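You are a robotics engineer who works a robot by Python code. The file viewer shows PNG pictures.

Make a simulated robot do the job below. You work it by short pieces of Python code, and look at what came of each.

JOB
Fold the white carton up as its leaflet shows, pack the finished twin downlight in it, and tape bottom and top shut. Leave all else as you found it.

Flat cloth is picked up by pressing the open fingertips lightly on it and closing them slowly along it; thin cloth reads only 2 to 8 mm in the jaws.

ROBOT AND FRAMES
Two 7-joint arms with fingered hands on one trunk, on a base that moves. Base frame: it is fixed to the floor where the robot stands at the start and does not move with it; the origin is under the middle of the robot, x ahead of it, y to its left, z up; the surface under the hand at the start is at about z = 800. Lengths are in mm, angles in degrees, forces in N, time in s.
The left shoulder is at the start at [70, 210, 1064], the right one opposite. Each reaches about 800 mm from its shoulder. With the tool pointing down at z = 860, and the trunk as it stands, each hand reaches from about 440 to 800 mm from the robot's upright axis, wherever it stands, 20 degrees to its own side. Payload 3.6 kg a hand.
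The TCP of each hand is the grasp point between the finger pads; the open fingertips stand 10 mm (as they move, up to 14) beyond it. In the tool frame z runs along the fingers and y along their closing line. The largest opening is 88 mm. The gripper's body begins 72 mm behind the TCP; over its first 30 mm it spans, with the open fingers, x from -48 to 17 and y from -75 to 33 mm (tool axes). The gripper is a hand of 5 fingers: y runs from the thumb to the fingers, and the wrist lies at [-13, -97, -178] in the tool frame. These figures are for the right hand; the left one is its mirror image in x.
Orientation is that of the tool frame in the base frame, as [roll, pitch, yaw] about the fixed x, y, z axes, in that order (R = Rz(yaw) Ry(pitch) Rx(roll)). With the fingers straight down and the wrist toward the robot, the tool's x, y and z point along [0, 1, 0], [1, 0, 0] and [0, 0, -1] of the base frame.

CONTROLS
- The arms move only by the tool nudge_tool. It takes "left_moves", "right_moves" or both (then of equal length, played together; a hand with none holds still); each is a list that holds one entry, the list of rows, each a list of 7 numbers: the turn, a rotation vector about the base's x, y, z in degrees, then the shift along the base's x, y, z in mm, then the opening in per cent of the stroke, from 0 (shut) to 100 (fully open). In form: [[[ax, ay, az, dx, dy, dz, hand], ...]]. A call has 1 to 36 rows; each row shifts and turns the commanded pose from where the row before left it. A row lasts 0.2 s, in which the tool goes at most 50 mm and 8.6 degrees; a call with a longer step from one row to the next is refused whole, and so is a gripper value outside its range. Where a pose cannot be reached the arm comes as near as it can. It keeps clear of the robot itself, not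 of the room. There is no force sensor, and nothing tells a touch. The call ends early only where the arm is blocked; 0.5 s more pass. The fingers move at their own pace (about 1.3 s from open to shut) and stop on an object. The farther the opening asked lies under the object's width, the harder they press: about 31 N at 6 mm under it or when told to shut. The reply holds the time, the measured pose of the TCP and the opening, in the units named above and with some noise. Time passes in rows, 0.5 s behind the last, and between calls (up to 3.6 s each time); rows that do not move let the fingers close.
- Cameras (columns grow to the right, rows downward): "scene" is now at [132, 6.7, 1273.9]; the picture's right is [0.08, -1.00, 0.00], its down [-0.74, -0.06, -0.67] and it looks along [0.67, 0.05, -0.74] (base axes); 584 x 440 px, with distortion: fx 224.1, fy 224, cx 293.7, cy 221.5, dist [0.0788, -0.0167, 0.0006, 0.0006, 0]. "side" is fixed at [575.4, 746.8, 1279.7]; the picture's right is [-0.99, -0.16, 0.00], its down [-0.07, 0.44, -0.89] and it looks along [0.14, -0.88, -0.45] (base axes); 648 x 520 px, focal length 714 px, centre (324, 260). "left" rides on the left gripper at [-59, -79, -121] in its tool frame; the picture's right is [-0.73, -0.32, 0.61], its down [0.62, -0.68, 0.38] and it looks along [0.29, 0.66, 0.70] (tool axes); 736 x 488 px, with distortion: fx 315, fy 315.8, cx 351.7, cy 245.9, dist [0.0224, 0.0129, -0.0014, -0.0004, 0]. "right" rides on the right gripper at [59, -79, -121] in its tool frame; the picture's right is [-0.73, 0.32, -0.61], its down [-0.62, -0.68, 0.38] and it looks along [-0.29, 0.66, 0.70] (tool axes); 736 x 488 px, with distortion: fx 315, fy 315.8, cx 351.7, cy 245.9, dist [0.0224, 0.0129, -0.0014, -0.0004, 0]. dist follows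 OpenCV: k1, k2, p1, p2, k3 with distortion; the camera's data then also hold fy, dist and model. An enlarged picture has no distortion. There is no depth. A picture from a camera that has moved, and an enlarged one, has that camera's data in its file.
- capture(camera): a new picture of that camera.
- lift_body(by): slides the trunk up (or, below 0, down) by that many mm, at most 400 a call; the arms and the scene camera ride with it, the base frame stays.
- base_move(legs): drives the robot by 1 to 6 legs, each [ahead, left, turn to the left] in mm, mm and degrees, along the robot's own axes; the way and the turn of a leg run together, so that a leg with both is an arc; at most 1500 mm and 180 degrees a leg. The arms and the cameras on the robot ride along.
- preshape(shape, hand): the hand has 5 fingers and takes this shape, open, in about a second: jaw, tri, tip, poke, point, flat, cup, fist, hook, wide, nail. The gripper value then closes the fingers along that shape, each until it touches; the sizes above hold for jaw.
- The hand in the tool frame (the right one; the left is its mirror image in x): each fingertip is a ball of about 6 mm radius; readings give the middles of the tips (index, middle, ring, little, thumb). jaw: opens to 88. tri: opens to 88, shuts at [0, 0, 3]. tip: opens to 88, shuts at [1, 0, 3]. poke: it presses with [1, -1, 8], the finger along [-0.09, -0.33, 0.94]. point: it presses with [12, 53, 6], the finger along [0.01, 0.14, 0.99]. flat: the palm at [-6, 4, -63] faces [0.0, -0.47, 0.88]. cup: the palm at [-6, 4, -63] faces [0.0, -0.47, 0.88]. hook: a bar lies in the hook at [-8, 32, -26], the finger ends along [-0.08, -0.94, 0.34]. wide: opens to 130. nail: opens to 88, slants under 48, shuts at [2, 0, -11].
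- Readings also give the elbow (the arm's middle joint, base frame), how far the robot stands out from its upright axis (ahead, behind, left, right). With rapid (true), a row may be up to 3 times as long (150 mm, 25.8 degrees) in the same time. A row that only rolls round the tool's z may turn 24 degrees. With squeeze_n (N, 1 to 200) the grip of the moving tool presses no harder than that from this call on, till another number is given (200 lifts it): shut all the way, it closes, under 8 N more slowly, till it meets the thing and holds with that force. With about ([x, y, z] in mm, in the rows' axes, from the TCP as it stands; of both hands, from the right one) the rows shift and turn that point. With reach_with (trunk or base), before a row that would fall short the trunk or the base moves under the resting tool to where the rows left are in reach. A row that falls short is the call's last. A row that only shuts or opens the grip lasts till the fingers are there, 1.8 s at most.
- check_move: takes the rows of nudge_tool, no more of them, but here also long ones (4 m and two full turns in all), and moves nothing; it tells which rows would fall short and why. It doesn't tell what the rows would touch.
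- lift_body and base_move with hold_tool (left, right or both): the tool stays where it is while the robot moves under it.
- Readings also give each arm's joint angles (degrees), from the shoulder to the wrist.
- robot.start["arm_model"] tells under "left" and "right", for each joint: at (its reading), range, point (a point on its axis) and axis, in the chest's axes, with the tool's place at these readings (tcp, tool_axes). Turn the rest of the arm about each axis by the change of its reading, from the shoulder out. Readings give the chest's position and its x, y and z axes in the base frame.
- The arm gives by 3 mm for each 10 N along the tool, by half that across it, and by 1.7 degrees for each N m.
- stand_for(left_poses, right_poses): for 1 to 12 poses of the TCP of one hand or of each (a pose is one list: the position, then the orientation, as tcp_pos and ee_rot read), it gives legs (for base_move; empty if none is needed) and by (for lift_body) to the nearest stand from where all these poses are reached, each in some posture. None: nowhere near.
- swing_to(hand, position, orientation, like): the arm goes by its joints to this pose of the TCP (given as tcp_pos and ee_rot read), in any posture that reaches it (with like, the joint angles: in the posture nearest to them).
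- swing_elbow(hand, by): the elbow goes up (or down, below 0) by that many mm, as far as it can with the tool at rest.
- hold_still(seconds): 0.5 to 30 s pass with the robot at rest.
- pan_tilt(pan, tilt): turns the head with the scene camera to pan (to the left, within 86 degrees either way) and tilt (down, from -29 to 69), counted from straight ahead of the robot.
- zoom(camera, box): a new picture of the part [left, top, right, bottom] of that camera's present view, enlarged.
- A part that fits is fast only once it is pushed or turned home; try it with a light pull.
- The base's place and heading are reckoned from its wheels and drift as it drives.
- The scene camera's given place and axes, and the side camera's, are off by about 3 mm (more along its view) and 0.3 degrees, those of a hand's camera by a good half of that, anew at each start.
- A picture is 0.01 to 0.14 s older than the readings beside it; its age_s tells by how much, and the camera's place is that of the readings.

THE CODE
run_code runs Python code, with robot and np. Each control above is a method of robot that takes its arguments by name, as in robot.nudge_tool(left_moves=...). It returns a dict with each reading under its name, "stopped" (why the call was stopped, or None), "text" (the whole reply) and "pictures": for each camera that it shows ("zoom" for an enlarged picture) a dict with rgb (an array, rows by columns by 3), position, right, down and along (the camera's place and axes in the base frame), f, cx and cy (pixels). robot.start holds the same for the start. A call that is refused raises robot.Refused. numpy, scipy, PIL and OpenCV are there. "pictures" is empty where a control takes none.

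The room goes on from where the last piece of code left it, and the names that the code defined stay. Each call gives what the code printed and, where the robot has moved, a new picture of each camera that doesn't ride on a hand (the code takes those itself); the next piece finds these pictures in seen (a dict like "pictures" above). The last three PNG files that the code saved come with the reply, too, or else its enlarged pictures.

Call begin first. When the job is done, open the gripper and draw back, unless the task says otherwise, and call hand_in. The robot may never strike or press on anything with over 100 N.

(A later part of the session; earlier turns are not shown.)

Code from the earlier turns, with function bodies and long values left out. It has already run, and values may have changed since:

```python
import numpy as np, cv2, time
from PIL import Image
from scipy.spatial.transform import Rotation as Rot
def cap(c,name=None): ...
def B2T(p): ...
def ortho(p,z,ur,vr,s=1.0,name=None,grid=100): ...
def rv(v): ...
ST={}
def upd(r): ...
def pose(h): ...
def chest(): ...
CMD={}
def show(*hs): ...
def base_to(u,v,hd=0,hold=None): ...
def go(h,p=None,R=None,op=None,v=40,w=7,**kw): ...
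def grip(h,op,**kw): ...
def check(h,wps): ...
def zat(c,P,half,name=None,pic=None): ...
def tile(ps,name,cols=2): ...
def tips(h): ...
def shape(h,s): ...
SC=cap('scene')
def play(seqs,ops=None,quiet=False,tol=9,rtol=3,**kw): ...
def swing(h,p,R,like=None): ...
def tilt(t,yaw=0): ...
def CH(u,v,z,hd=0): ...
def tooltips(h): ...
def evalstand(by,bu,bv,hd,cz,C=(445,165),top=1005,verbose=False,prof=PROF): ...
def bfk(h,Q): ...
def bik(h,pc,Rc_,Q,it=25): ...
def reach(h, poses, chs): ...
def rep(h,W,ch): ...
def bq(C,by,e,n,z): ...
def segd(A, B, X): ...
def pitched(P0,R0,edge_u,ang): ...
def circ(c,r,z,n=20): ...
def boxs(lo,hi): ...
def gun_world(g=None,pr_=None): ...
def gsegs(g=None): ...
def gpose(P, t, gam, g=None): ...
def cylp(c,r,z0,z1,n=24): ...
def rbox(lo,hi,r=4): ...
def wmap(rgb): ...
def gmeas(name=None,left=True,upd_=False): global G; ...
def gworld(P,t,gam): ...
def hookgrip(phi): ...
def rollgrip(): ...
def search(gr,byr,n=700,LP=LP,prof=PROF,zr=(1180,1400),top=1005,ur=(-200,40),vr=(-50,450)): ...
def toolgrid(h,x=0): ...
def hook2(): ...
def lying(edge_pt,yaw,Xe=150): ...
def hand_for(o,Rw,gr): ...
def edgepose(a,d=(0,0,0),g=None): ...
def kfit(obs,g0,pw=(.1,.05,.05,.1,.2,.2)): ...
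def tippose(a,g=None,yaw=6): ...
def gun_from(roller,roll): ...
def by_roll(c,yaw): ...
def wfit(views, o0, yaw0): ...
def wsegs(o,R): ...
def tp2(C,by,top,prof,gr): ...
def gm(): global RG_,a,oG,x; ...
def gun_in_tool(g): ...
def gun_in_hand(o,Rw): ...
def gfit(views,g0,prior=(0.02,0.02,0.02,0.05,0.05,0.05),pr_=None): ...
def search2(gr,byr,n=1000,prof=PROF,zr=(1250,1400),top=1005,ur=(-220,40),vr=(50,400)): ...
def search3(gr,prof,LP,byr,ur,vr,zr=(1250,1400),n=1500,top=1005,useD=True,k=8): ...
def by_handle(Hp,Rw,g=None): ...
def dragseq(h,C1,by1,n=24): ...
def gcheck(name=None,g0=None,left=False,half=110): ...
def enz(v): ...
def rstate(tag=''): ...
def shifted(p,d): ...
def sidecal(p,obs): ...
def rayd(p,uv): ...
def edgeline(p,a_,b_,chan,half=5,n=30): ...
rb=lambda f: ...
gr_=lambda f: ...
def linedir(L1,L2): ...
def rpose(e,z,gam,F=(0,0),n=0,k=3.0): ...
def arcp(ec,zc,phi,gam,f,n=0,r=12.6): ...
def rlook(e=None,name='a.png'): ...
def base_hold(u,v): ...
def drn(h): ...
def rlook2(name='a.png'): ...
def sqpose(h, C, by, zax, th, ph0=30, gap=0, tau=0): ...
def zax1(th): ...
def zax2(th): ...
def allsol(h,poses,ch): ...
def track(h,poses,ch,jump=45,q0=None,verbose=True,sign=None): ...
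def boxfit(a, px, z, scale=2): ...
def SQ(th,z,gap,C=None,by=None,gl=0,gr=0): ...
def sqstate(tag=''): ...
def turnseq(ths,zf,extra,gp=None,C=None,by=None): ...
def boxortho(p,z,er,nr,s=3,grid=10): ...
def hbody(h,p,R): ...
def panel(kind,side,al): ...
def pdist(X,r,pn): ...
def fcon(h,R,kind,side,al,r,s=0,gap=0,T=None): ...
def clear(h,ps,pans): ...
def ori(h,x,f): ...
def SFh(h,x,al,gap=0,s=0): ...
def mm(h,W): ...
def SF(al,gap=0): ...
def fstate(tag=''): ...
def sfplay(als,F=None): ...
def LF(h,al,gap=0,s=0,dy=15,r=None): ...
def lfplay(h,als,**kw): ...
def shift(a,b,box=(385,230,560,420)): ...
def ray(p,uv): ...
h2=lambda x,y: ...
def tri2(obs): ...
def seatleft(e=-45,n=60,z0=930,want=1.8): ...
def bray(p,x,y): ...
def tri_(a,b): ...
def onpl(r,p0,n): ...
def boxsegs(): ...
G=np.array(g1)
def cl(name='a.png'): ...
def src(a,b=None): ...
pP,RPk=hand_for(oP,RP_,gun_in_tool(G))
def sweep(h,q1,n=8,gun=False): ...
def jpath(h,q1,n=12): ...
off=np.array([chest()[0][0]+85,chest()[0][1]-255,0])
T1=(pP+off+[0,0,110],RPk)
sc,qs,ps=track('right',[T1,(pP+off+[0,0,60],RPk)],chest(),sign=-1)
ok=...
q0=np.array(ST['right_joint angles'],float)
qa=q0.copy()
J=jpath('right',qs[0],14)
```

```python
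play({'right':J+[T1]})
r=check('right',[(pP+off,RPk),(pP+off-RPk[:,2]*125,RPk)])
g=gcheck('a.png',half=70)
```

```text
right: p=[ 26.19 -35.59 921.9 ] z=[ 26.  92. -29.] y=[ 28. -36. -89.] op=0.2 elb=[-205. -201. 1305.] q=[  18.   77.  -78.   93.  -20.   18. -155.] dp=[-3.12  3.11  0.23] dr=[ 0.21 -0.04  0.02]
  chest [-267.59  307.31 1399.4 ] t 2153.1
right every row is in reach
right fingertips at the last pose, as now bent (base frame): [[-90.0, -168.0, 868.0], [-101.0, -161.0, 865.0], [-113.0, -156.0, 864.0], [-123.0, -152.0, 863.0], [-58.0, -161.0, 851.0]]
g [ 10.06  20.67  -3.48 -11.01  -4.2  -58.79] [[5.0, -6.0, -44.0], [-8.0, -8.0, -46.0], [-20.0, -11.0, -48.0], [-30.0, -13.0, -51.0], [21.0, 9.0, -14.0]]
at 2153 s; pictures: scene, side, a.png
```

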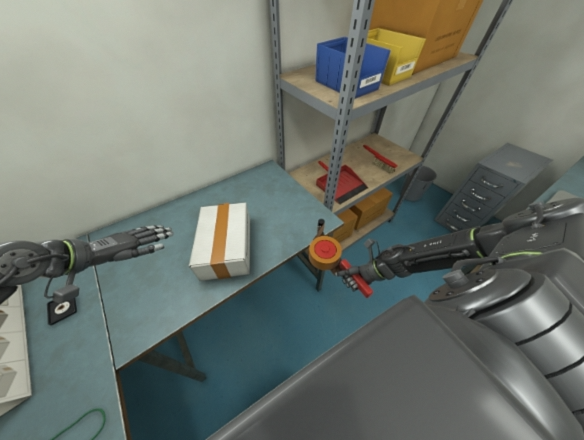

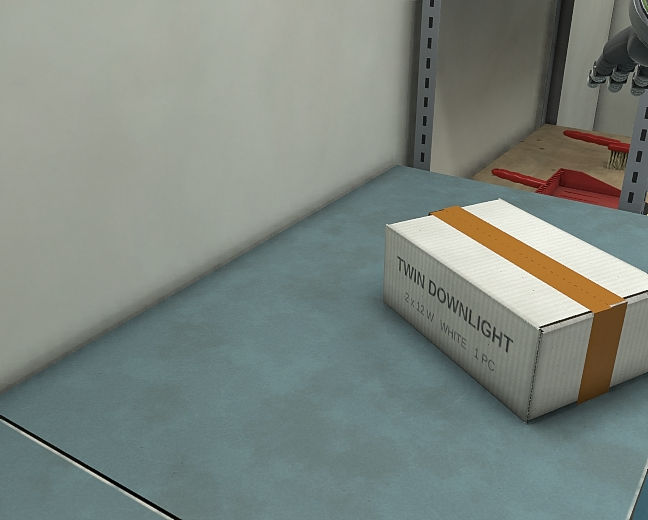

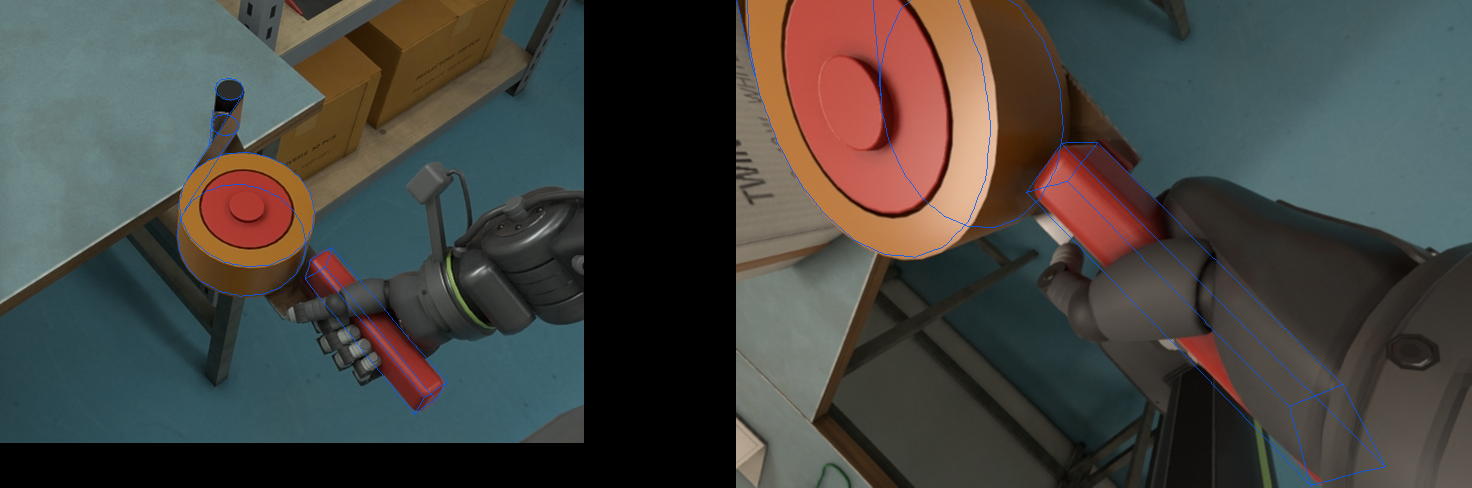

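```python
r=upd(robot.swing_elbow(hand='right',by=-60));show('right')
base_to(-85,255,-4.5);show('right','left')
robot.pan_tilt(pan=-30,tilt=50)
g2=gcheck(None,half=80)
o,Rw=gun_world();a=zat('scene',o+Rw@[130,20,0],90)
Image.fromarray(ortho(a,800.5,(150,600),(-380,120),2,grid=50)).save('a.png')
Gm=(G+g+g2)/3;print(Gm)
```

```text
right: p=[ 25.51 -35.79 922.3 ] z=[ 26.  92. -29.] y=[ 28. -36. -89.] op=0.2 elb=[-275. -168. 1251.] q=[ -25.   62.  -17.   92.  -71.   34. -121.] dp=[-3.8   2.91  0.63] dr=[ 0.11 -0.03 -0.21]
  chest [-266.8   307.01 1400.  ] t 2154.8
base [-88.21 258.24   0.  ] -4.300000000000001 None
right: p=[213.91 -87.61 920.2 ] z=[ 25.  92. -29.] y=[ 28. -36. -89.] op=0.2 elb=[ -95. -225. 1251.] q=[ -25.   62.  -17.   92.  -71.   34. -121.] dp=[0. 0. 0.] dr=[0. 0. 0.]
left: p=[ 461.58  341.97 1117.4 ] z=[  4. -13. -99.] y=[ 35. -93.  14.] op=0.2 elb=[ 218.  663. 1315.] q=[ 65.  50. -77.  96. -85.  44. 150.] dp=[0. 0. 0.] dr=[0. 0. 0.]
  chest [ -80.51  253.8  1400.7 ] t 2157.0
g [  9.54  20.71  -3.41 -12.34  -4.68 -58.88] [[5.0, -6.0, -44.0], [-8.0, -8.0, -46.0], [-19.0, -11.0, -48.0], [-30.0, -13.0, -51.0], [21.0, 9.0, -14.0]]
[  9.36  20.7   -3.69 -12.17  -3.97 -58.62]
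at 2158 s; pictures: scene, side, a.png
```

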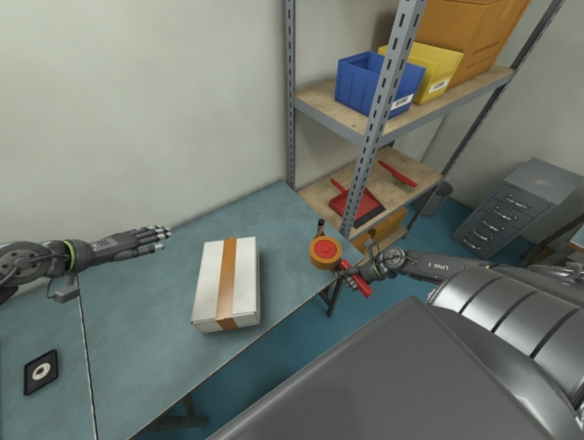

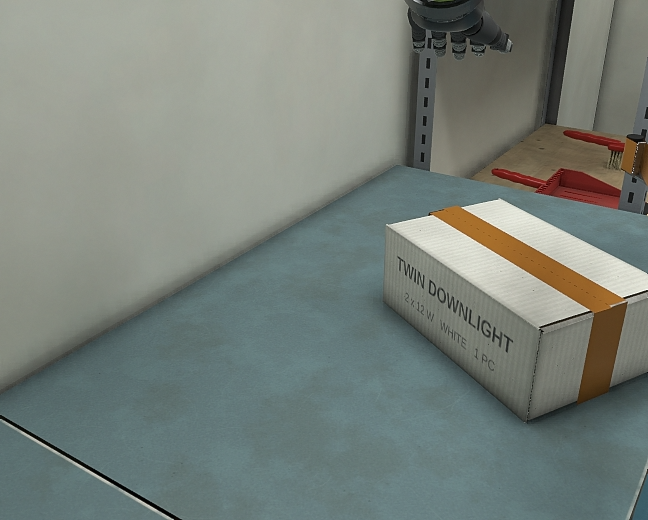

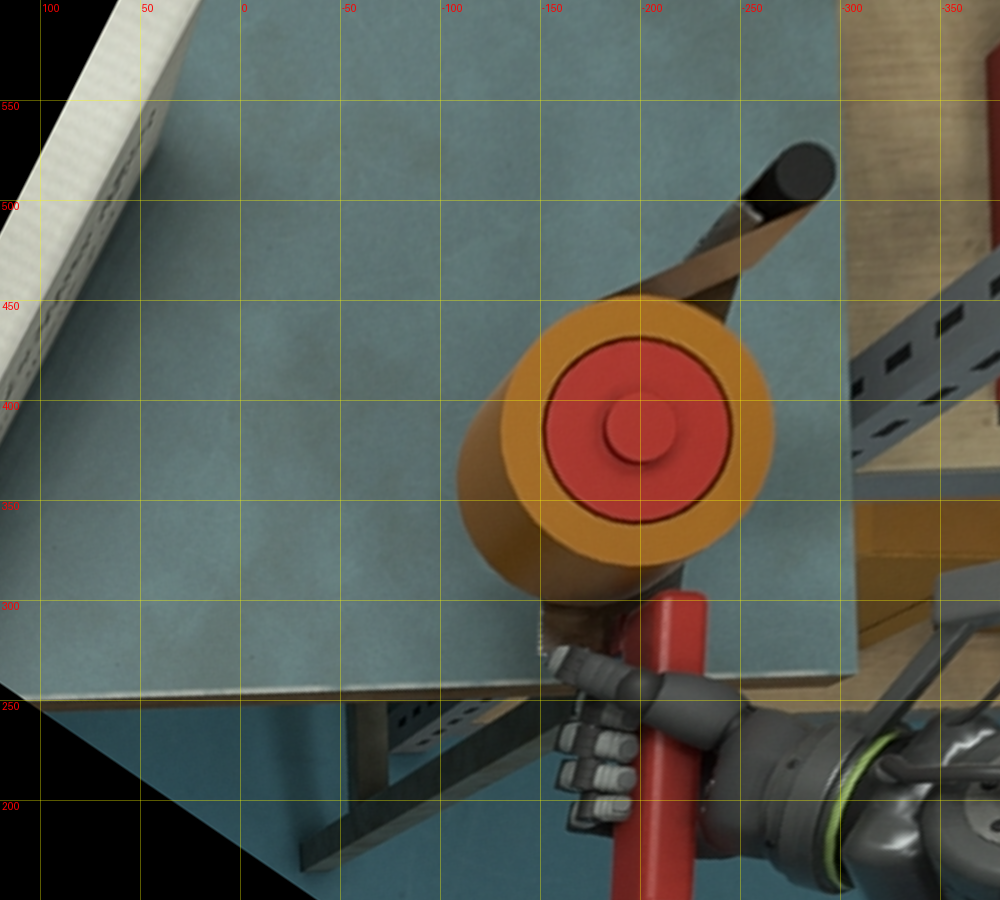

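```python
oP,RP_=lying((257,-145),178.5,159)
pP,RPk=hand_for(oP,RP_,gun_in_tool(Gm));print(pP)
r=check('right',[(pP+[0,0,40],RPk),(pP,RPk),(pP-RPk[:,2]*125,RPk)])
go('right',pP+[0,0,40],RPk,v=12)
for dz in (16,10,6,3,0):
    go('right',pP+[0,0,dz],RPk,v=5,quiet=True);p,R=pose('right');dr=Rot.from_matrix(R@RPk.T).as_rotvec(degrees=True);o,Rw=gun_world(Gm)
    print(dz,(p-CMD['right'][0]).round(1),dr.round(2),o.round(1))
    if np.linalg.norm(dr)>1.0: break
o,Rw=gun_world();P=[zat('scene',o+Rw@[130,20,0],55),cap('right')];tile(P,'a.png',2)
```

```text
[210.49 -91.17 811.1 ]
right every row is in reach
right fingertips at the last pose, as now bent (base frame): [[57.0, -296.0, 867.0], [46.0, -290.0, 865.0], [32.0, -285.0, 864.0], [23.0, -281.0, 863.0], [89.0, -288.0, 851.0]]
right: p=[209.72 -91.69 852.1 ] z=[ 22.  93. -28.] y=[ 29. -34. -90.] op=0.2 elb=[ -77. -182. 1192.] q=[ -15.   49.  -20.   73.  -70.   42. -136.] dp=[-0.77 -0.52  1.  ] dr=[ 0.02  0.17 -0.19]
  chest [ -82.66  253.93 1399.3 ] t 2159.7
16 [-3.1  0.3  1.7] [ 0.03  0.27 -0.29] [ 411.7 -178.3  845.7]
10 [-2.8  1.1  2.2] [-0.08  0.08 -0.52] [ 411.6 -178.3  841. ]
6 [-3.3  1.1  2.3] [-0.18  0.09 -0.36] [ 411.4 -177.7  837.2]
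3 [-3.7  0.6  0.5] [-0.06  0.28 -0.32] [ 411.1 -178.1  831.6]
0 [-3.2  1.   1.1] [-0.07  0.18 -0.32] [ 411.6 -177.7  829.6]
at 2164 s; pictures: scene, side, a.png
```

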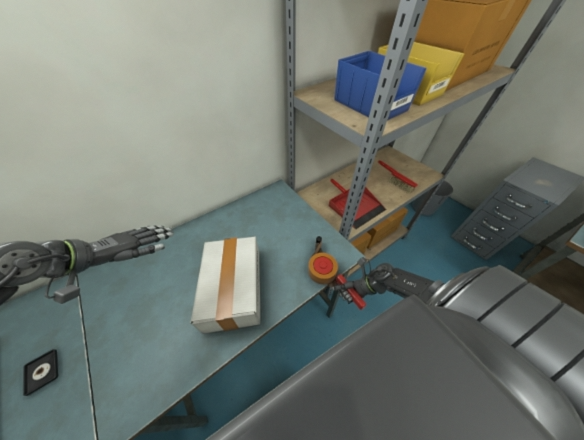

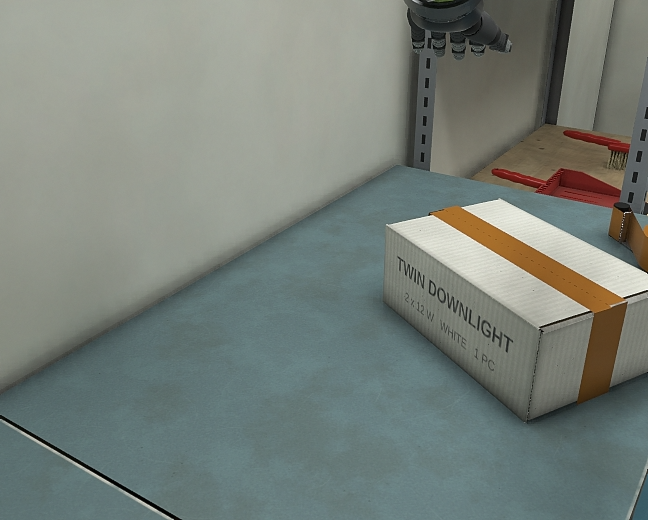

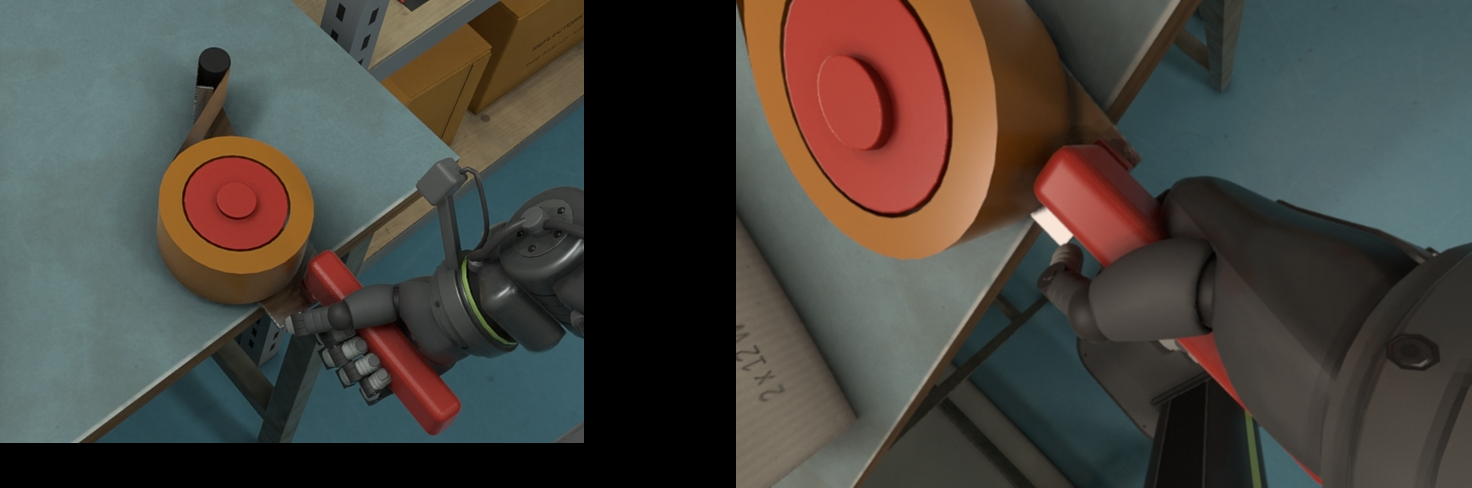

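```python
pP=pP+[3,0,0]
for dz in (-1,-3,-5,-7):
    go('right',pP+[0,0,dz],RPk,v=2,quiet=True);p,R=pose('right');dr=Rot.from_matrix(R@RPk.T).as_rotvec(degrees=True);o,Rw=gun_world(Gm)
    print(dz,(p-CMD['right'][0]).round(1),dr.round(2),o.round(1))
    if dr[1]<-0.3 or (p-CMD['right'][0])[2]>3: break
o,Rw=gun_world();P=[zat('scene',o+Rw@[130,20,0],55),cap('right'),zat('side',o,54)];tile(P,'a.png',2)
```

```text
-1 [-2.3  1.1  2.3] [-0.08  0.08 -0.32] [ 415.4 -177.6  830.1]
-3 [-1.8  0.7  3.3] [-0.21 -0.21 -0.26] [ 415.9 -177.7  830.3]
at 2166 s; pictures: scene, side, a.png
```

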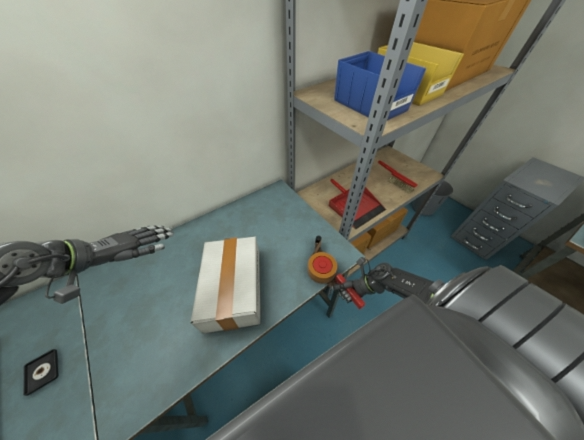

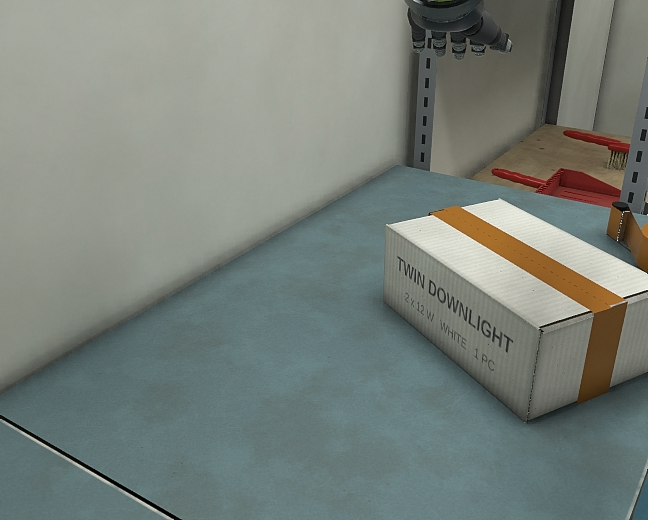

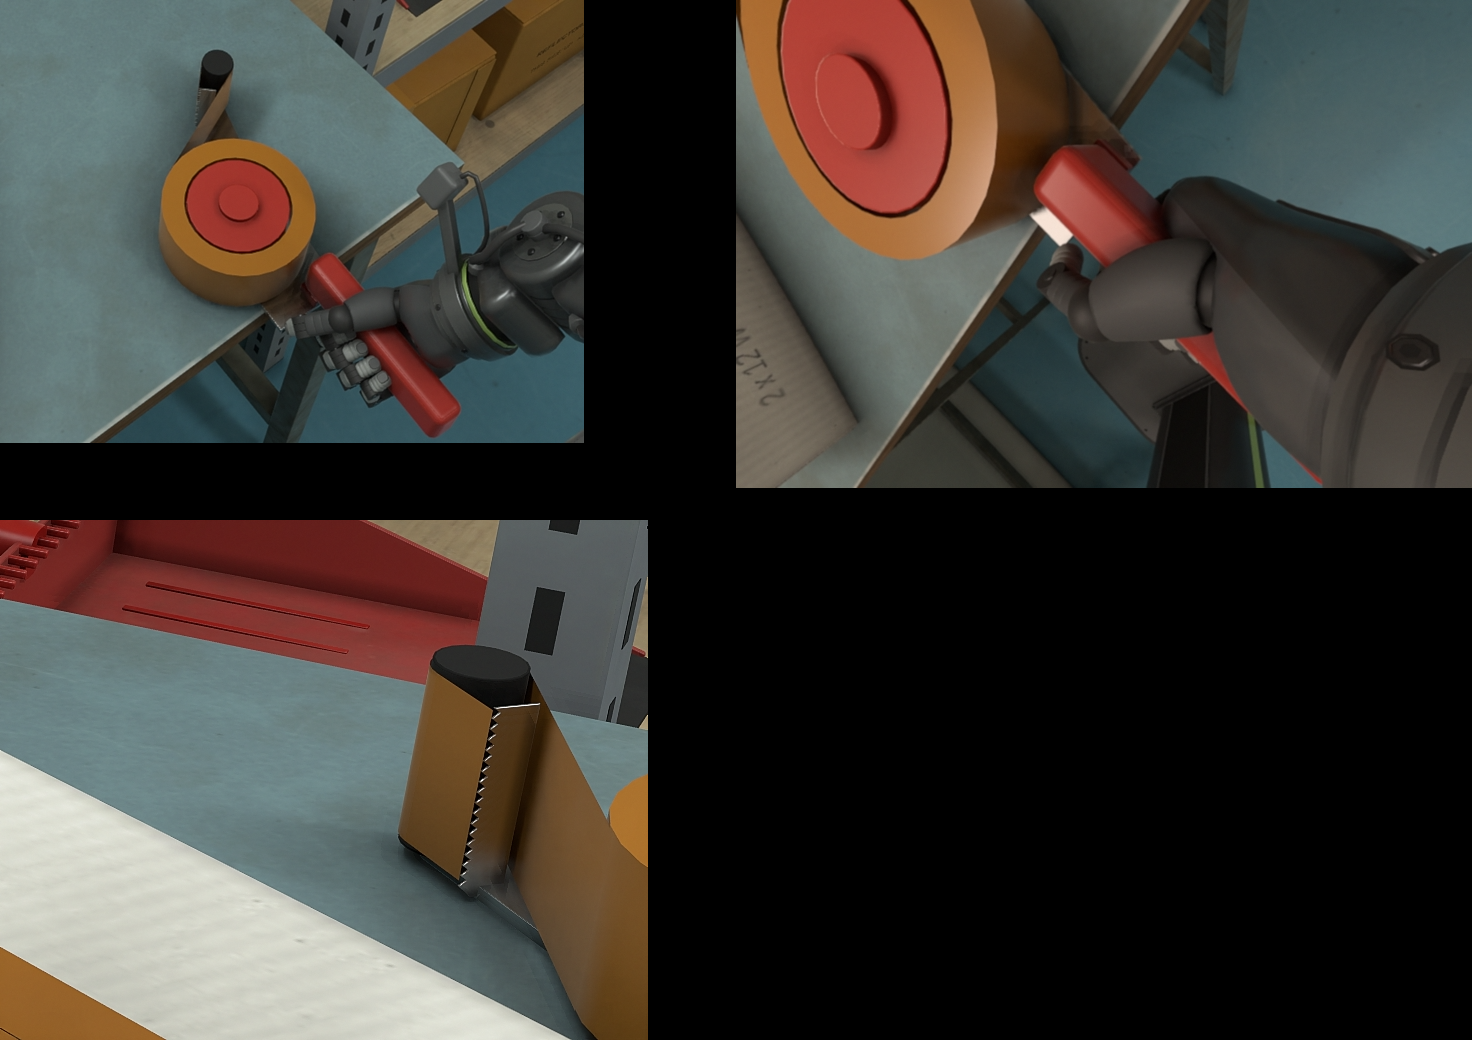

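```python
go('right',pP+[0,0,-2],RPk,v=3,quiet=True)
shape('right','jaw');grip('right',100)
o,Rw=gun_world();P=[zat('scene',o+Rw@[130,20,0],55),cap('right')];tile(P,'a.png',2);print(tips('right').round())
x=wfit([(P[0],['roll','roller']),(P[1],['roll'])],(312,-118),178.5);print(x)
```

```text
right: p=[211.23 -89.69 810.6 ] z=[ 22.  93. -29.] y=[ 29. -34. -89.] op=87.7 elb=[ -52. -154. 1164.] q=[  -8.   42.  -22.   58.  -71.   46. -144.] dp=[-2.26  1.48  1.5 ] dr=[-0.25  0.3   0.01]
  chest [ -84.6   255.58 1400.3 ] t 2168.0
[[ 231. -106.  767.]
 [ 218. -103.  763.]
 [ 204. -104.  758.]
 [ 188. -118.  759.]
 [ 194.  -71.  857.]]
[ 314.4  -117.85  174.26]
at 2168 s; pictures: scene, side, a.png
```

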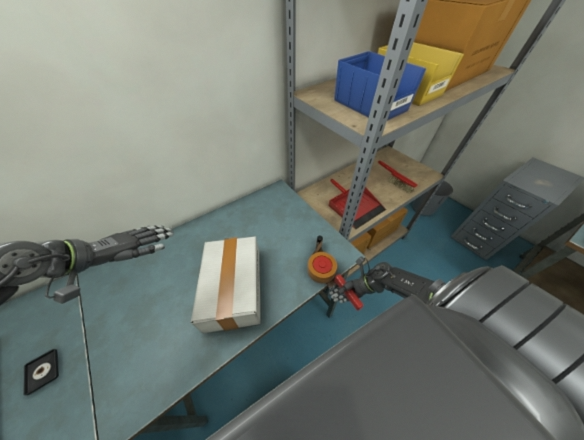

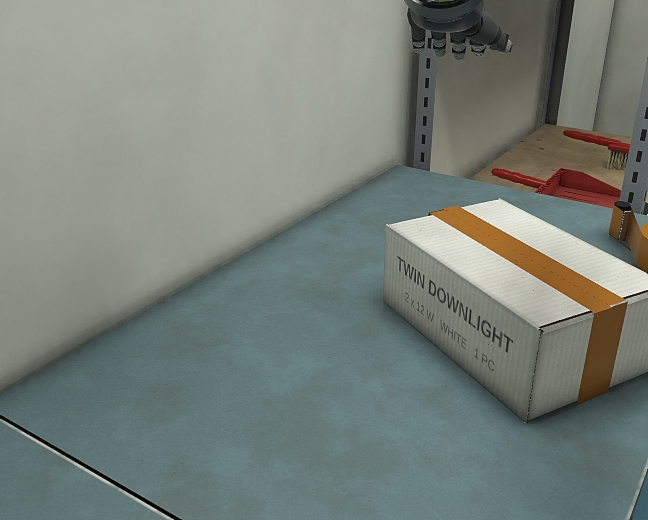

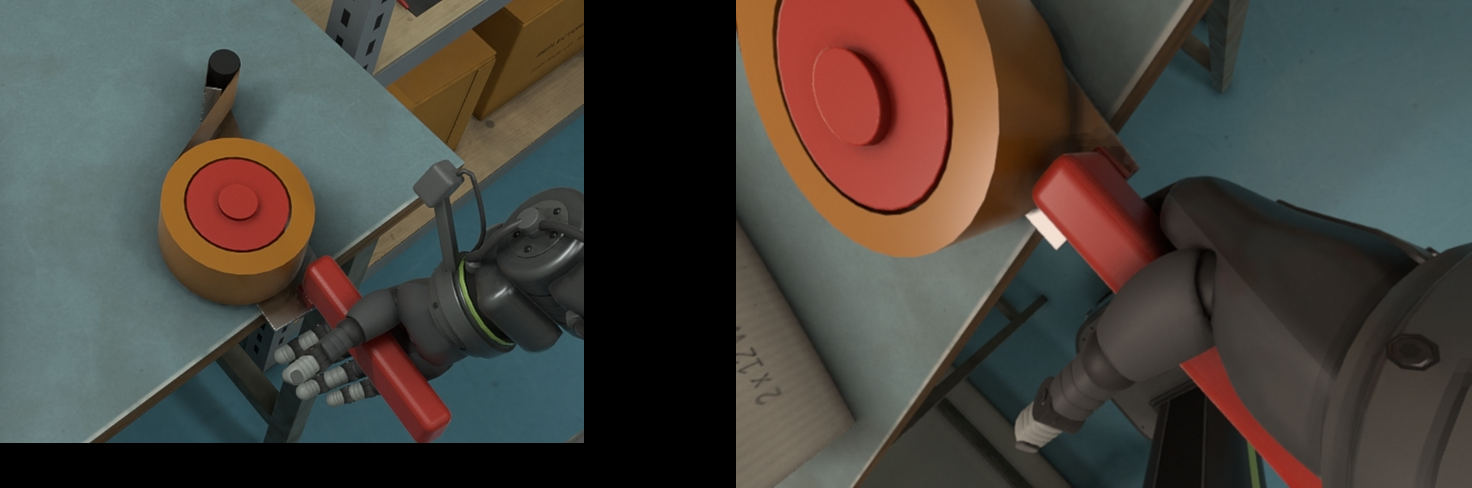

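```python
p0=CMD['right'][0].copy();zt=RPk[:,2]
go('right',p0-zt*25+[-2,0,3],v=5,quiet=True)
go('right',p0-zt*65+[-5,0,2],v=8,quiet=True)
a1=zat('scene',np.array([290,-140,830]),55)
go('right',p0-zt*125+[-8,0,-8],v=10)
a=zat('scene',np.array([290,-140,830]),55);b=cap('right');tile([a1,a,b],'a.png',2)
x=wfit([(a,['handle','roll','roller'])],x[:2],x[2]);print(x);GUNPARK=x
```

```text
right: p=[ 175.33 -207.9   836.4 ] z=[ 22.  93. -28.] y=[ 29. -34. -90.] op=82.6 elb=[ -28. -174. 1180.] q=[  -1.   46.  -16.   35.  -63.   64. -162.] dp=[-2.48 -0.06  0.04] dr=[0.02 0.17 0.01]
  chest [ -83.26  254.54 1400.  ] t 2173.0
[ 315.44 -118.95  174.74]
at 2173 s; pictures: scene, side, a.png
```

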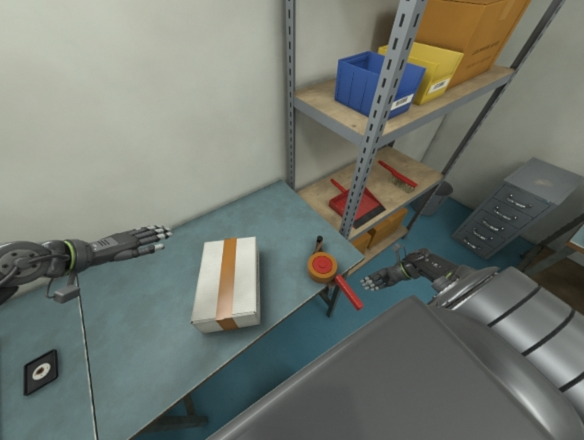

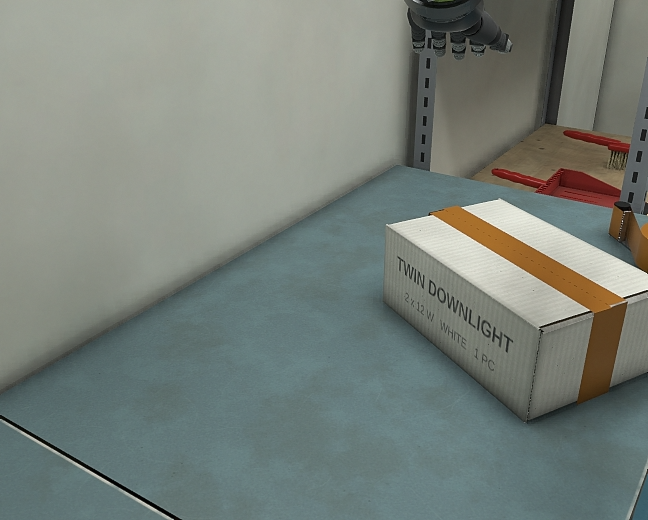

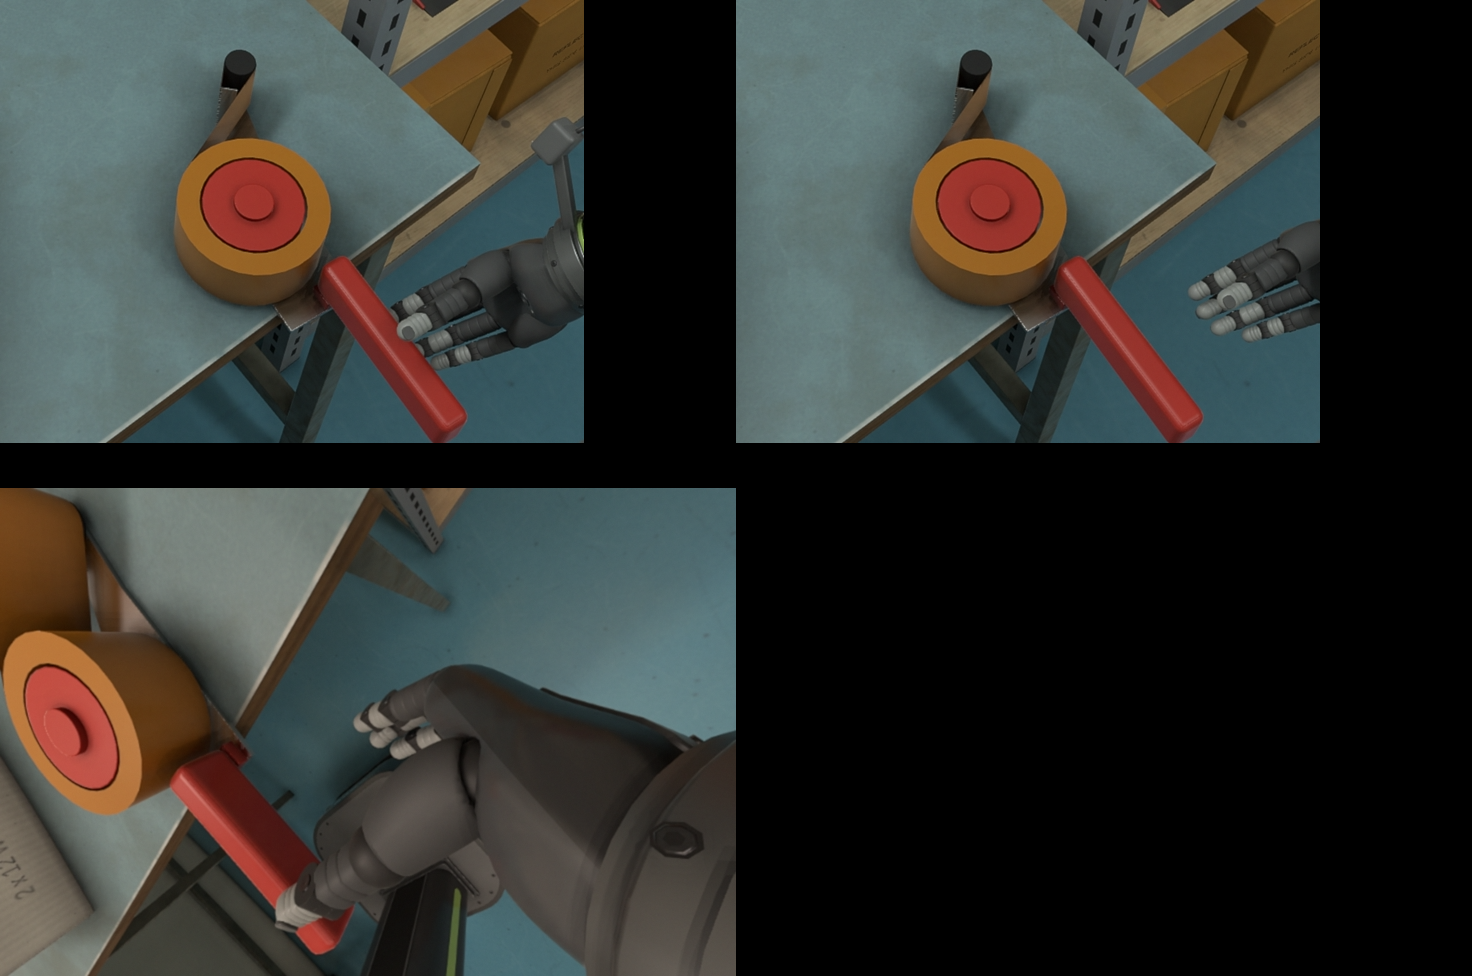

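```python
def pinch(c,yaw,X=214,flip=False,z=823):
    o,Rw=by_roll(c,yaw);p=o+Rw@[X,28.4,0];p[2]=z
    return p,tilt(0,yaw-90+(180 if flip else 0))
cs=[(GUNPARK[:2],GUNPARK[2]),((410,-112),180),((500,-100),185),((600,-85),190),((695,-72),192.6)]
for flip in (True,False):
  for ch in (CH(-20,240,1250,-5),CH(10,220,1250,-5),CH(10,220,1300,-5)):
    W=[pinch(c,y,flip=flip) for c,y in cs];W=[(W[0][0]+[0,0,90],W[0][1])]+W+[(W[-1][0]+[0,0,90],W[-1][1])]
    sc,qs,ps=track('right',W,ch,verbose=False);print(flip,ch[0],round(sc),qs[1].round(),qs[-2].round(),'elb',ps[1,3].round(),ps[-2,3].round())
for nm in ('GA','GB','G2','G3','H2','LEAF0','SC','DA','DB'):
    v=globals().get(nm);print(nm,type(v).__name__,(B2T(v['position']).round(),round(v['f'])) if isinstance(v,dict) and 'position' in v else '')
print(robot.start['pictures'].keys())
```

```text
True [ -20.  240. 1250.] -20 [  74.   65. -135.  129.   36.  -91.  176.] [  76.   12. -135.   31.   83.  -60.  110.] elb [ 143. -256. 1191.] [ 314.  -44. 1156.]
True [  10.  220. 1250.] -24 [  70.   63. -135.  133. -147.   95.    2.] [  81.   18. -135.   52. -105.   63.  -56.] elb [ 174. -272. 1178.] [ 343.  -95. 1185.]
True [  10.  220. 1300.] -18 [  64.   57. -135.  124. -148.   89.    5.] [  71.   12. -135.   36. -103.   58.  -61.] elb [ 192. -255. 1200.] [ 336.  -63. 1185.]
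False [ -20.  240. 1250.] -99 [  68.   89. -120.  107.  -52.   38.   71.] [  81.   27. -135.   35.   -9.   70.   49.] elb [  26. -283. 1225.] [ 298.  -64. 1130.]
False [  10.  220. 1250.] -50 [ 34.  92. -90. 113. -55.  33.  73.] [  50.   19.  -15.   35. -127.  101.   62.] elb [  44. -303. 1233.] [ 334.  -88. 1147.]
False [  10.  220. 1300.] -99 [  57.   83. -120.  105.  -45.   28.   61.] [  65.   15. -135.    5.   -4.   82.   45.] elb [  77. -300. 1254.] [ 319. -133. 1209.]
GA dict (array([ 130.,  169., 1413.]), 1027)
GB list 
G2 dict (array([ 219.,  917., 1280.]), 4270)
G3 dict (array([ 414.,   70., 1403.]), 1284)
H2 dict (array([ 144.,  186., 1472.]), 1110)
LEAF0 dict (array([ 219.,  917., 1280.]), 906)
SC dict (array([  59.,  199., 1443.]), 224)
DA dict (array([ 130.,  169., 1413.]), 959)
DB dict (array([ 219.,  917., 1280.]), 1362)
dict_keys(['scene', 'right', 'left', 'side'])
at 2173 s; pictures: none, as the robot has not moved
```

```python
res=[]
for flip in (True,False):
  for ub in (-200,-140,-85):
    for vb in (130,190,255):
      for z in (1250,1320,1390):
        sh=20-ub
        W=[pinch(GUNPARK[:2],GUNPARK[2],flip=flip),pinch(((315+695-sh)/2,-95),184,flip=flip),pinch((695-sh,-72),192.6,flip=flip)]
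        W=[(W[0][0]+[0,0,80],W[0][1])]+W+[(W[-1][0]+[0,0,80],W[-1][1])]
        sc,qs,ps=track('right',W,CH(ub,vb,z,-4.3),verbose=False);res.append((sc,flip,ub,vb,z,qs[1].round().tolist(),qs[-2].round().tolist(),ps[-2,3].round().tolist()))
res.sort(key=lambda r:-r[0])
for r in [r for r in res if r[1]][:5]+[r for r in res if not r[1]][:5]: print(r)
a=ortho(SC,800.5,(200,900),(-380,700),0.9,grid=100)
robot.pan_tilt(pan=-15,tilt=45);s=cap('scene');b=ortho(s,800.5,(200,900),(-380,700),0.9,grid=100)
tile([a,b],'a.png',1)
```

```text
(np.float64(2.684504628420692), True, -200, 255, 1320, [76.0, 39.0, -135.0, 85.0, 58.0, -70.0, 160.0], [68.0, 15.0, -135.0, 33.0, 77.0, -54.0, 117.0], [119.0, -40.0, 1190.0])
(np.float64(-0.18622871928820553), True, -200, 190, 1320, [76.0, 31.0, -135.0, 87.0, 62.0, -74.0, 167.0], [69.0, 10.0, -135.0, 37.0, 76.0, -59.0, 124.0], [127.0, -79.0, 1194.0])
(np.float64(-1.365165329142894), True, -200, 130, 1320, [76.0, 23.0, -135.0, 86.0, -114.0, 77.0, -8.0], [69.0, 3.0, -135.0, 35.0, -103.0, 63.0, -53.0], [130.0, -103.0, 1190.0])
(np.float64(-1.747539789544779), True, -140, 255, 1320, [74.0, 46.0, -135.0, 97.0, -130.0, 74.0, -12.0], [68.0, 15.0, -135.0, 33.0, -103.0, 54.0, -63.0], [179.0, -40.0, 1190.0])
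(np.float64(-4.248647566558814), True, -200, 255, 1250, [86.0, 46.0, -135.0, 98.0, 60.0, -77.0, 159.0], [82.0, 24.0, -135.0, 56.0, 72.0, -61.0, 124.0], [126.0, -87.0, 1191.0])
(np.float64(-50.00491560101062), False, -85, 130, 1390, [13.0, 54.0, -60.0, 84.0, -81.0, 40.0, 88.0], [38.0, 7.0, 0.0, 35.0, -144.0, 87.0, 60.0], [223.0, -140.0, 1229.0])
(np.float64(-50.00550123473873), False, -85, 255, 1320, [51.0, 72.0, -105.0, 83.0, -40.0, 41.0, 60.0], [59.0, 18.0, -45.0, 5.0, -100.0, 89.0, 46.0], [177.0, -107.0, 1149.0])
(np.float64(-50.00652638176231), False, -200, 190, 1320, [58.0, 54.0, -105.0, 70.0, -43.0, 44.0, 73.0], [61.0, 15.0, -90.0, 5.0, -48.0, 80.0, 49.0], [86.0, -170.0, 1183.0])
(np.float64(-50.00652638176231), False, -140, 190, 1320, [55.0, 63.0, -105.0, 84.0, -47.0, 37.0, 75.0], [61.0, 15.0, -90.0, 5.0, -48.0, 80.0, 49.0], [146.0, -170.0, 1183.0])
(np.float64(-50.006538971122396), False, -85, 190, 1320, [27.0, 70.0, -75.0, 93.0, -64.0, 39.0, 82.0], [44.0, 16.0, -15.0, 35.0, -127.0, 94.0, 61.0], [232.0, -102.0, 1185.0])
at 2174 s; pictures: scene, side, a.png
```

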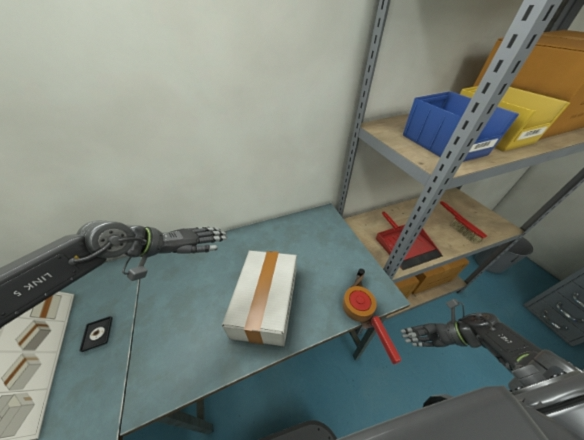

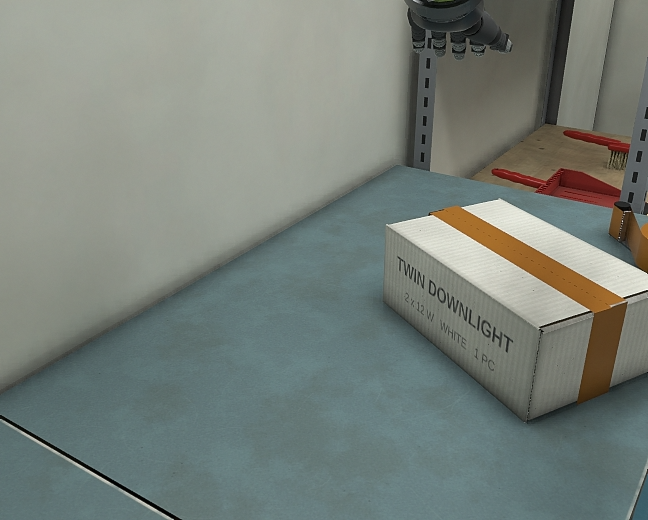

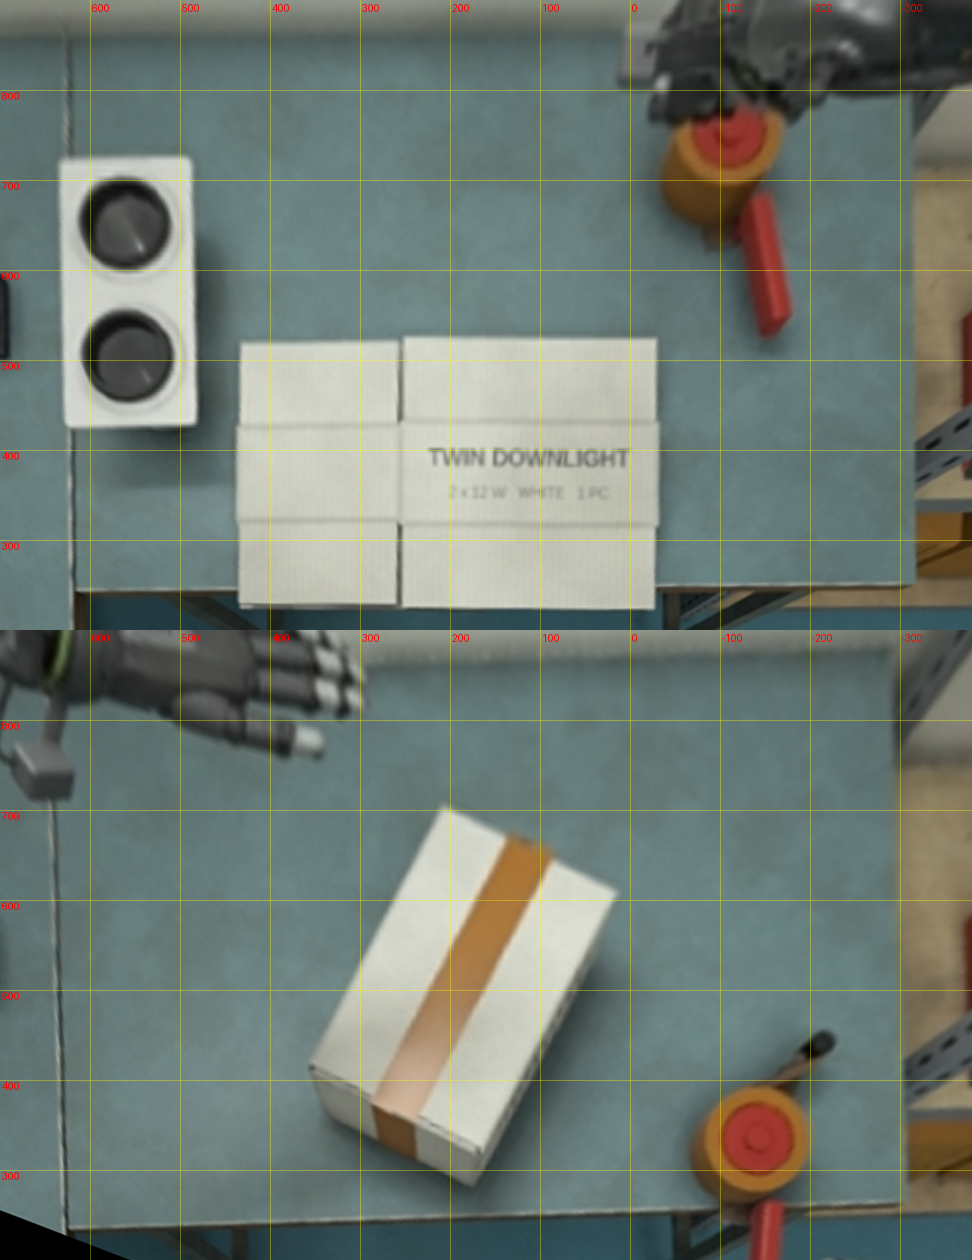

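```python
def pinch(c,yaw,X=214,flip=False,z=824,lean=0,roll=0):
    o,Rw=by_roll(c,yaw);p=o+Rw@[X,28.4,0];p[2]=z
    R=tilt(roll,yaw-90+(180 if flip else 0));return p,rv(-(rv([0,0,yaw-180])@[0,1.,0])*lean)@R
res=[]
for flip,lean in ((True,0),(True,20),(False,0),(False,10)):
  for ub,vb,z in ((-85,190,1200),(-85,190,1260),(-85,255,1200),(-85,255,1260),(-140,220,1260),(-85,255,1320)):
    sh=20-ub
    W=[pinch(GUNPARK[:2],GUNPARK[2],flip=flip,lean=lean),pinch(((315+695-sh)/2,-95),184,flip=flip,lean=lean),pinch((695-sh,-66),192.3,flip=flip,lean=lean)]
    M,Q,P=allsol('right',W,CH(ub,vb,z,-4.3))
    print(flip,lean,ub,vb,z,M.max(1).round(),[Q[k,M[k].argmax()].round().astype(int).tolist() for k in (0,2)])
print(W[0][1].round(2))
```

```text
True 0 -85 190 1200 [-13.  -1.  11.] [[88, 53, -135, 130, -125, 94, -1], [90, 20, -135, 68, 75, -70, 132]]
True 0 -85 190 1260 [-7.  4. 12.] [[79, 48, -135, 120, 50, -88, -179], [81, 16, -135, 56, 74, -65, 131]]
True 0 -85 255 1200 [-10.   2.  12.] [[89, 67, -135, 127, 47, -91, 165], [90, 27, -135, 66, 73, -66, 126]]
True 0 -85 255 1260 [-3.  8. 14.] [[80, 60, -135, 118, 44, -84, 170], [75, 26, -120, 54, 61, -67, 122]]
True 0 -140 220 1260 [-2.  7. 12.] [[83, 48, -135, 110, 54, -83, 170], [81, 19, -135, 56, 73, -64, 128]]
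True 0 -85 255 1320 [ 4. 12. 14.] [[71, 53, -135, 107, -138, 77, -7], [65, 17, -120, 34, 64, -59, 117]]
True 20 -85 190 1200 [-9. -3. 12.] [[-26, -2, 0, 136, 142, 90, -91], [91, 29, -135, 84, 51, -65, 160]]
True 20 -85 190 1260 [-1.  2. 15.] [[-28, -1, 0, 126, -39, -81, 98], [75, 30, -120, 74, 40, -66, 155]]
True 20 -85 255 1200 [-4.  3. 16.] [[-23, -2, 15, 134, 152, 85, -100], [83, 42, -120, 82, 42, -65, 147]]
True 20 -85 255 1260 [-4.  8. 21.] [[-28, 21, 0, 124, 158, 85, -70], [75, 37, -120, 72, 39, -60, 150]]
True 20 -140 220 1260 [-4.  7. 18.] [[-17, 7, 0, 118, -32, -85, 99], [75, 33, -120, 74, 39, -63, 153]]
True 20 -85 255 1320 [ 7. 12. 25.] [[-27, 16, 0, 112, 153, 74, -69], [60, 32, -105, 58, 30, -56, 145]]
False 0 -85 190 1200 [ 31.  27. -50.] [[10, 83, -45, 113, -69, 48, 98], [83, 25, -135, 35, 168, -73, -123]]
False 0 -85 190 1260 [ 39.  27. -50.] [[32, 78, -75, 105, -66, 41, 90], [78, 25, -135, 35, -10, 67, 53]]
False 0 -85 255 1200 [ 31.  19. -50.] [[67, 88, -105, 103, -54, 50, 80], [74, 21, -135, 7, -8, 90, 49]]
False 0 -85 255 1260 [ 37.  21. -50.] [[58, 80, -105, 95, -48, 44, 71], [78, 30, -135, 35, -10, 70, 47]]
False 0 -140 220 1260 [ 37.  23. -50.] [[62, 72, -105, 91, -51, 44, 79], [78, 27, -135, 35, -10, 69, 50]]
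False 0 -85 255 1320 [ 40.  20. -50.] [[51, 72, -105, 83, -40, 41, 61], [74, 29, -135, 35, -7, 65, 43]]
False 10 -85 190 1200 [26. 33.  8.] [[-25, 88, -15, 118, -68, 35, 90], [80, 25, -135, 28, -8, 72, 49]]
False 10 -85 190 1260 [ 35.  37. -50.] [[-11, 76, -30, 109, -77, 38, 88], [67, 16, -135, 7, -2, 78, 43]]
False 10 -85 255 1200 [ 36.  27. -50.] [[-14, 95, -30, 108, -44, 37, 65], [72, 22, -135, 6, -4, 86, 42]]
False 10 -85 255 1260 [ 45.  29. -50.] [[28, 84, -75, 99, -48, 36, 63], [66, 21, -135, 5, 0, 82, 38]]
False 10 -140 220 1260 [ 45.  30. -50.] [[47, 76, -90, 97, -55, 36, 74], [66, 18, -135, 5, -1, 80, 40]]
False 10 -85 255 1320 [ 48.  29. -50.] [[36, 76, -90, 88, -38, 33, 51], [72, 30, -135, 35, -1, 61, 34]]
[[-0.98  0.09  0.17]
 [ 0.09  1.   -0.02]
 [-0.17 -0.   -0.98]]
at 2174 s; pictures: none, as the robot has not moved
```

```python
r=check('right',[CMD['right'][0]+[-10,-10,120]])
if 'every row' in r['text']: go('right',CMD['right'][0]+[-10,-10,120],v=25)
pl=np.array([400,450,1240.]);Rl=tilt(30,-40)
r=check('left',[(pl,Rl)])
if 'every row' in r['text']: go('left',pl,Rl,v=25,w=5)
base_to(-190,215,0);show('right','left')
PK=lambda c,y,**k: pinch(c,y,X=232,lean=12,**k)
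p,R=PK(GUNPARK[:2],GUNPARK[2]);print(p,R.round(2))
T1=(p+[-105,0,140+110],R)
sc,qs,ps=track('right',[T1,(T1[0]-[0,0,110],R),(T1[0]+[100,15,-110],R),(T1[0]+[200,30,-110],R)],chest())
sweep('right',qs[0])
```

```text
right every row is in reach
right fingertips at the last pose, as now bent (base frame): [[73.0, -288.0, 914.0], [62.0, -280.0, 909.0], [49.0, -276.0, 905.0], [29.0, -281.0, 907.0], [56.0, -243.0, 1002.0]]
right: p=[ 165.62 -215.33  958.  ] z=[ 22.  93. -28.] y=[ 29. -34. -90.] op=82.6 elb=[-107. -235. 1284.] q=[ -37.   66.    1.   75.  -51.   54. -145.] dp=[-2.19  2.5   1.64] dr=[-0.06  0.28  0.18]
  chest [ -83.8   254.52 1400.  ] t 2175.7
left every row is in reach
left fingertips at the last pose, as now bent (base frame): [[567.0, 190.0, 1301.0], [588.0, 191.0, 1298.0], [601.0, 207.0, 1299.0], [608.0, 234.0, 1297.0], [528.0, 216.0, 1298.0]]
left: p=[ 400.75  453.42 1240.3 ] z=[ 38. -33. -86.] y=[ 66. -56.  50.] op=0.2 elb=[  46.  690. 1202.] q=[   1.   48.   10.  130. -111.   56.  172.] dp=[0.75 3.42 0.3 ] dr=[-0.21 -0.09 -0.1 ]
  chest [ -85.16  254.13 1398.9 ] t 2178.7
base [-189.64  213.64    0.  ] 0.09999999999999787 None
right: p=[  97.02 -238.82  957.6 ] z=[ 14.  95. -28.] y=[ 31. -31. -90.] op=82.6 elb=[-171. -278. 1286.] q=[ -37.   66.    1.   75.  -51.   54. -145.] dp=[0. 0. 0.] dr=[0. 0. 0.]
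left: p=[ 279.48  446.62 1240.2 ] z=[ 41. -29. -86.] y=[ 70. -50.  50.] op=0.2 elb=[ -90.  656. 1198.] q=[   1.   48.   10.  130. -111.   56.  172.] dp=[0. 0. 0.] dr=[0. 0. 0.]
  chest [-189.13  211.78 1398.9 ] t 2181.0
[ 186.9  -136.45  824.  ] [[-0.97  0.09  0.21]
 [ 0.09  1.   -0.02]
 [-0.21 -0.   -0.98]]
right margin 18
   [  82. -136. 1074.] 18 [ 30. 107. -75. 126. -45.  29.  69.] wr [  49. -231. 1251.] el [-146. -300. 1457.]
   [  82. -136.  964.] 33 [ 33.  91. -90. 111. -42.  22.  57.] wr [  49. -231. 1141.] el [-107. -306. 1377.]
   [ 182. -121.  964.] 45 [ 46.  78. -90.  99. -55.  30.  76.] wr [ 149. -216. 1141.] el [ -55. -293. 1336.]
   [ 282. -106.  964.] 42 [ 55.  63. -90.  80. -54.  39.  79.] wr [ 249. -201. 1141.] el [  13. -259. 1305.]
[  95. -238.  958.] wr [  26. -376. 1090.] el [-171. -280. 1284.]
[ 143. -203.  978.] wr [  73. -343. 1108.] el [-144. -289. 1296.]
[ 174. -176.  997.] wr [ 103. -313. 1129.] el [-123. -295. 1315.]
[ 189. -159. 1012.] wr [ 119. -288. 1152.] el [-108. -301. 1337.]
[ 189. -151. 1025.] wr [ 122. -269. 1175.] el [-100. -304. 1363.]
[ 176. -149. 1036.] wr [ 115. -255. 1197.] el [-100. -306. 1389.]
[ 151. -150. 1047.] wr [  99. -246. 1217.] el [-108. -306. 1415.]
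[ 118. -147. 1059.] wr [  76. -239. 1235.] el [-124. -305. 1439.]
[  82. -136. 1074.] wr [  49. -231. 1251.] el [-146. -300. 1457.]
at 2181 s; pictures: scene, side
```

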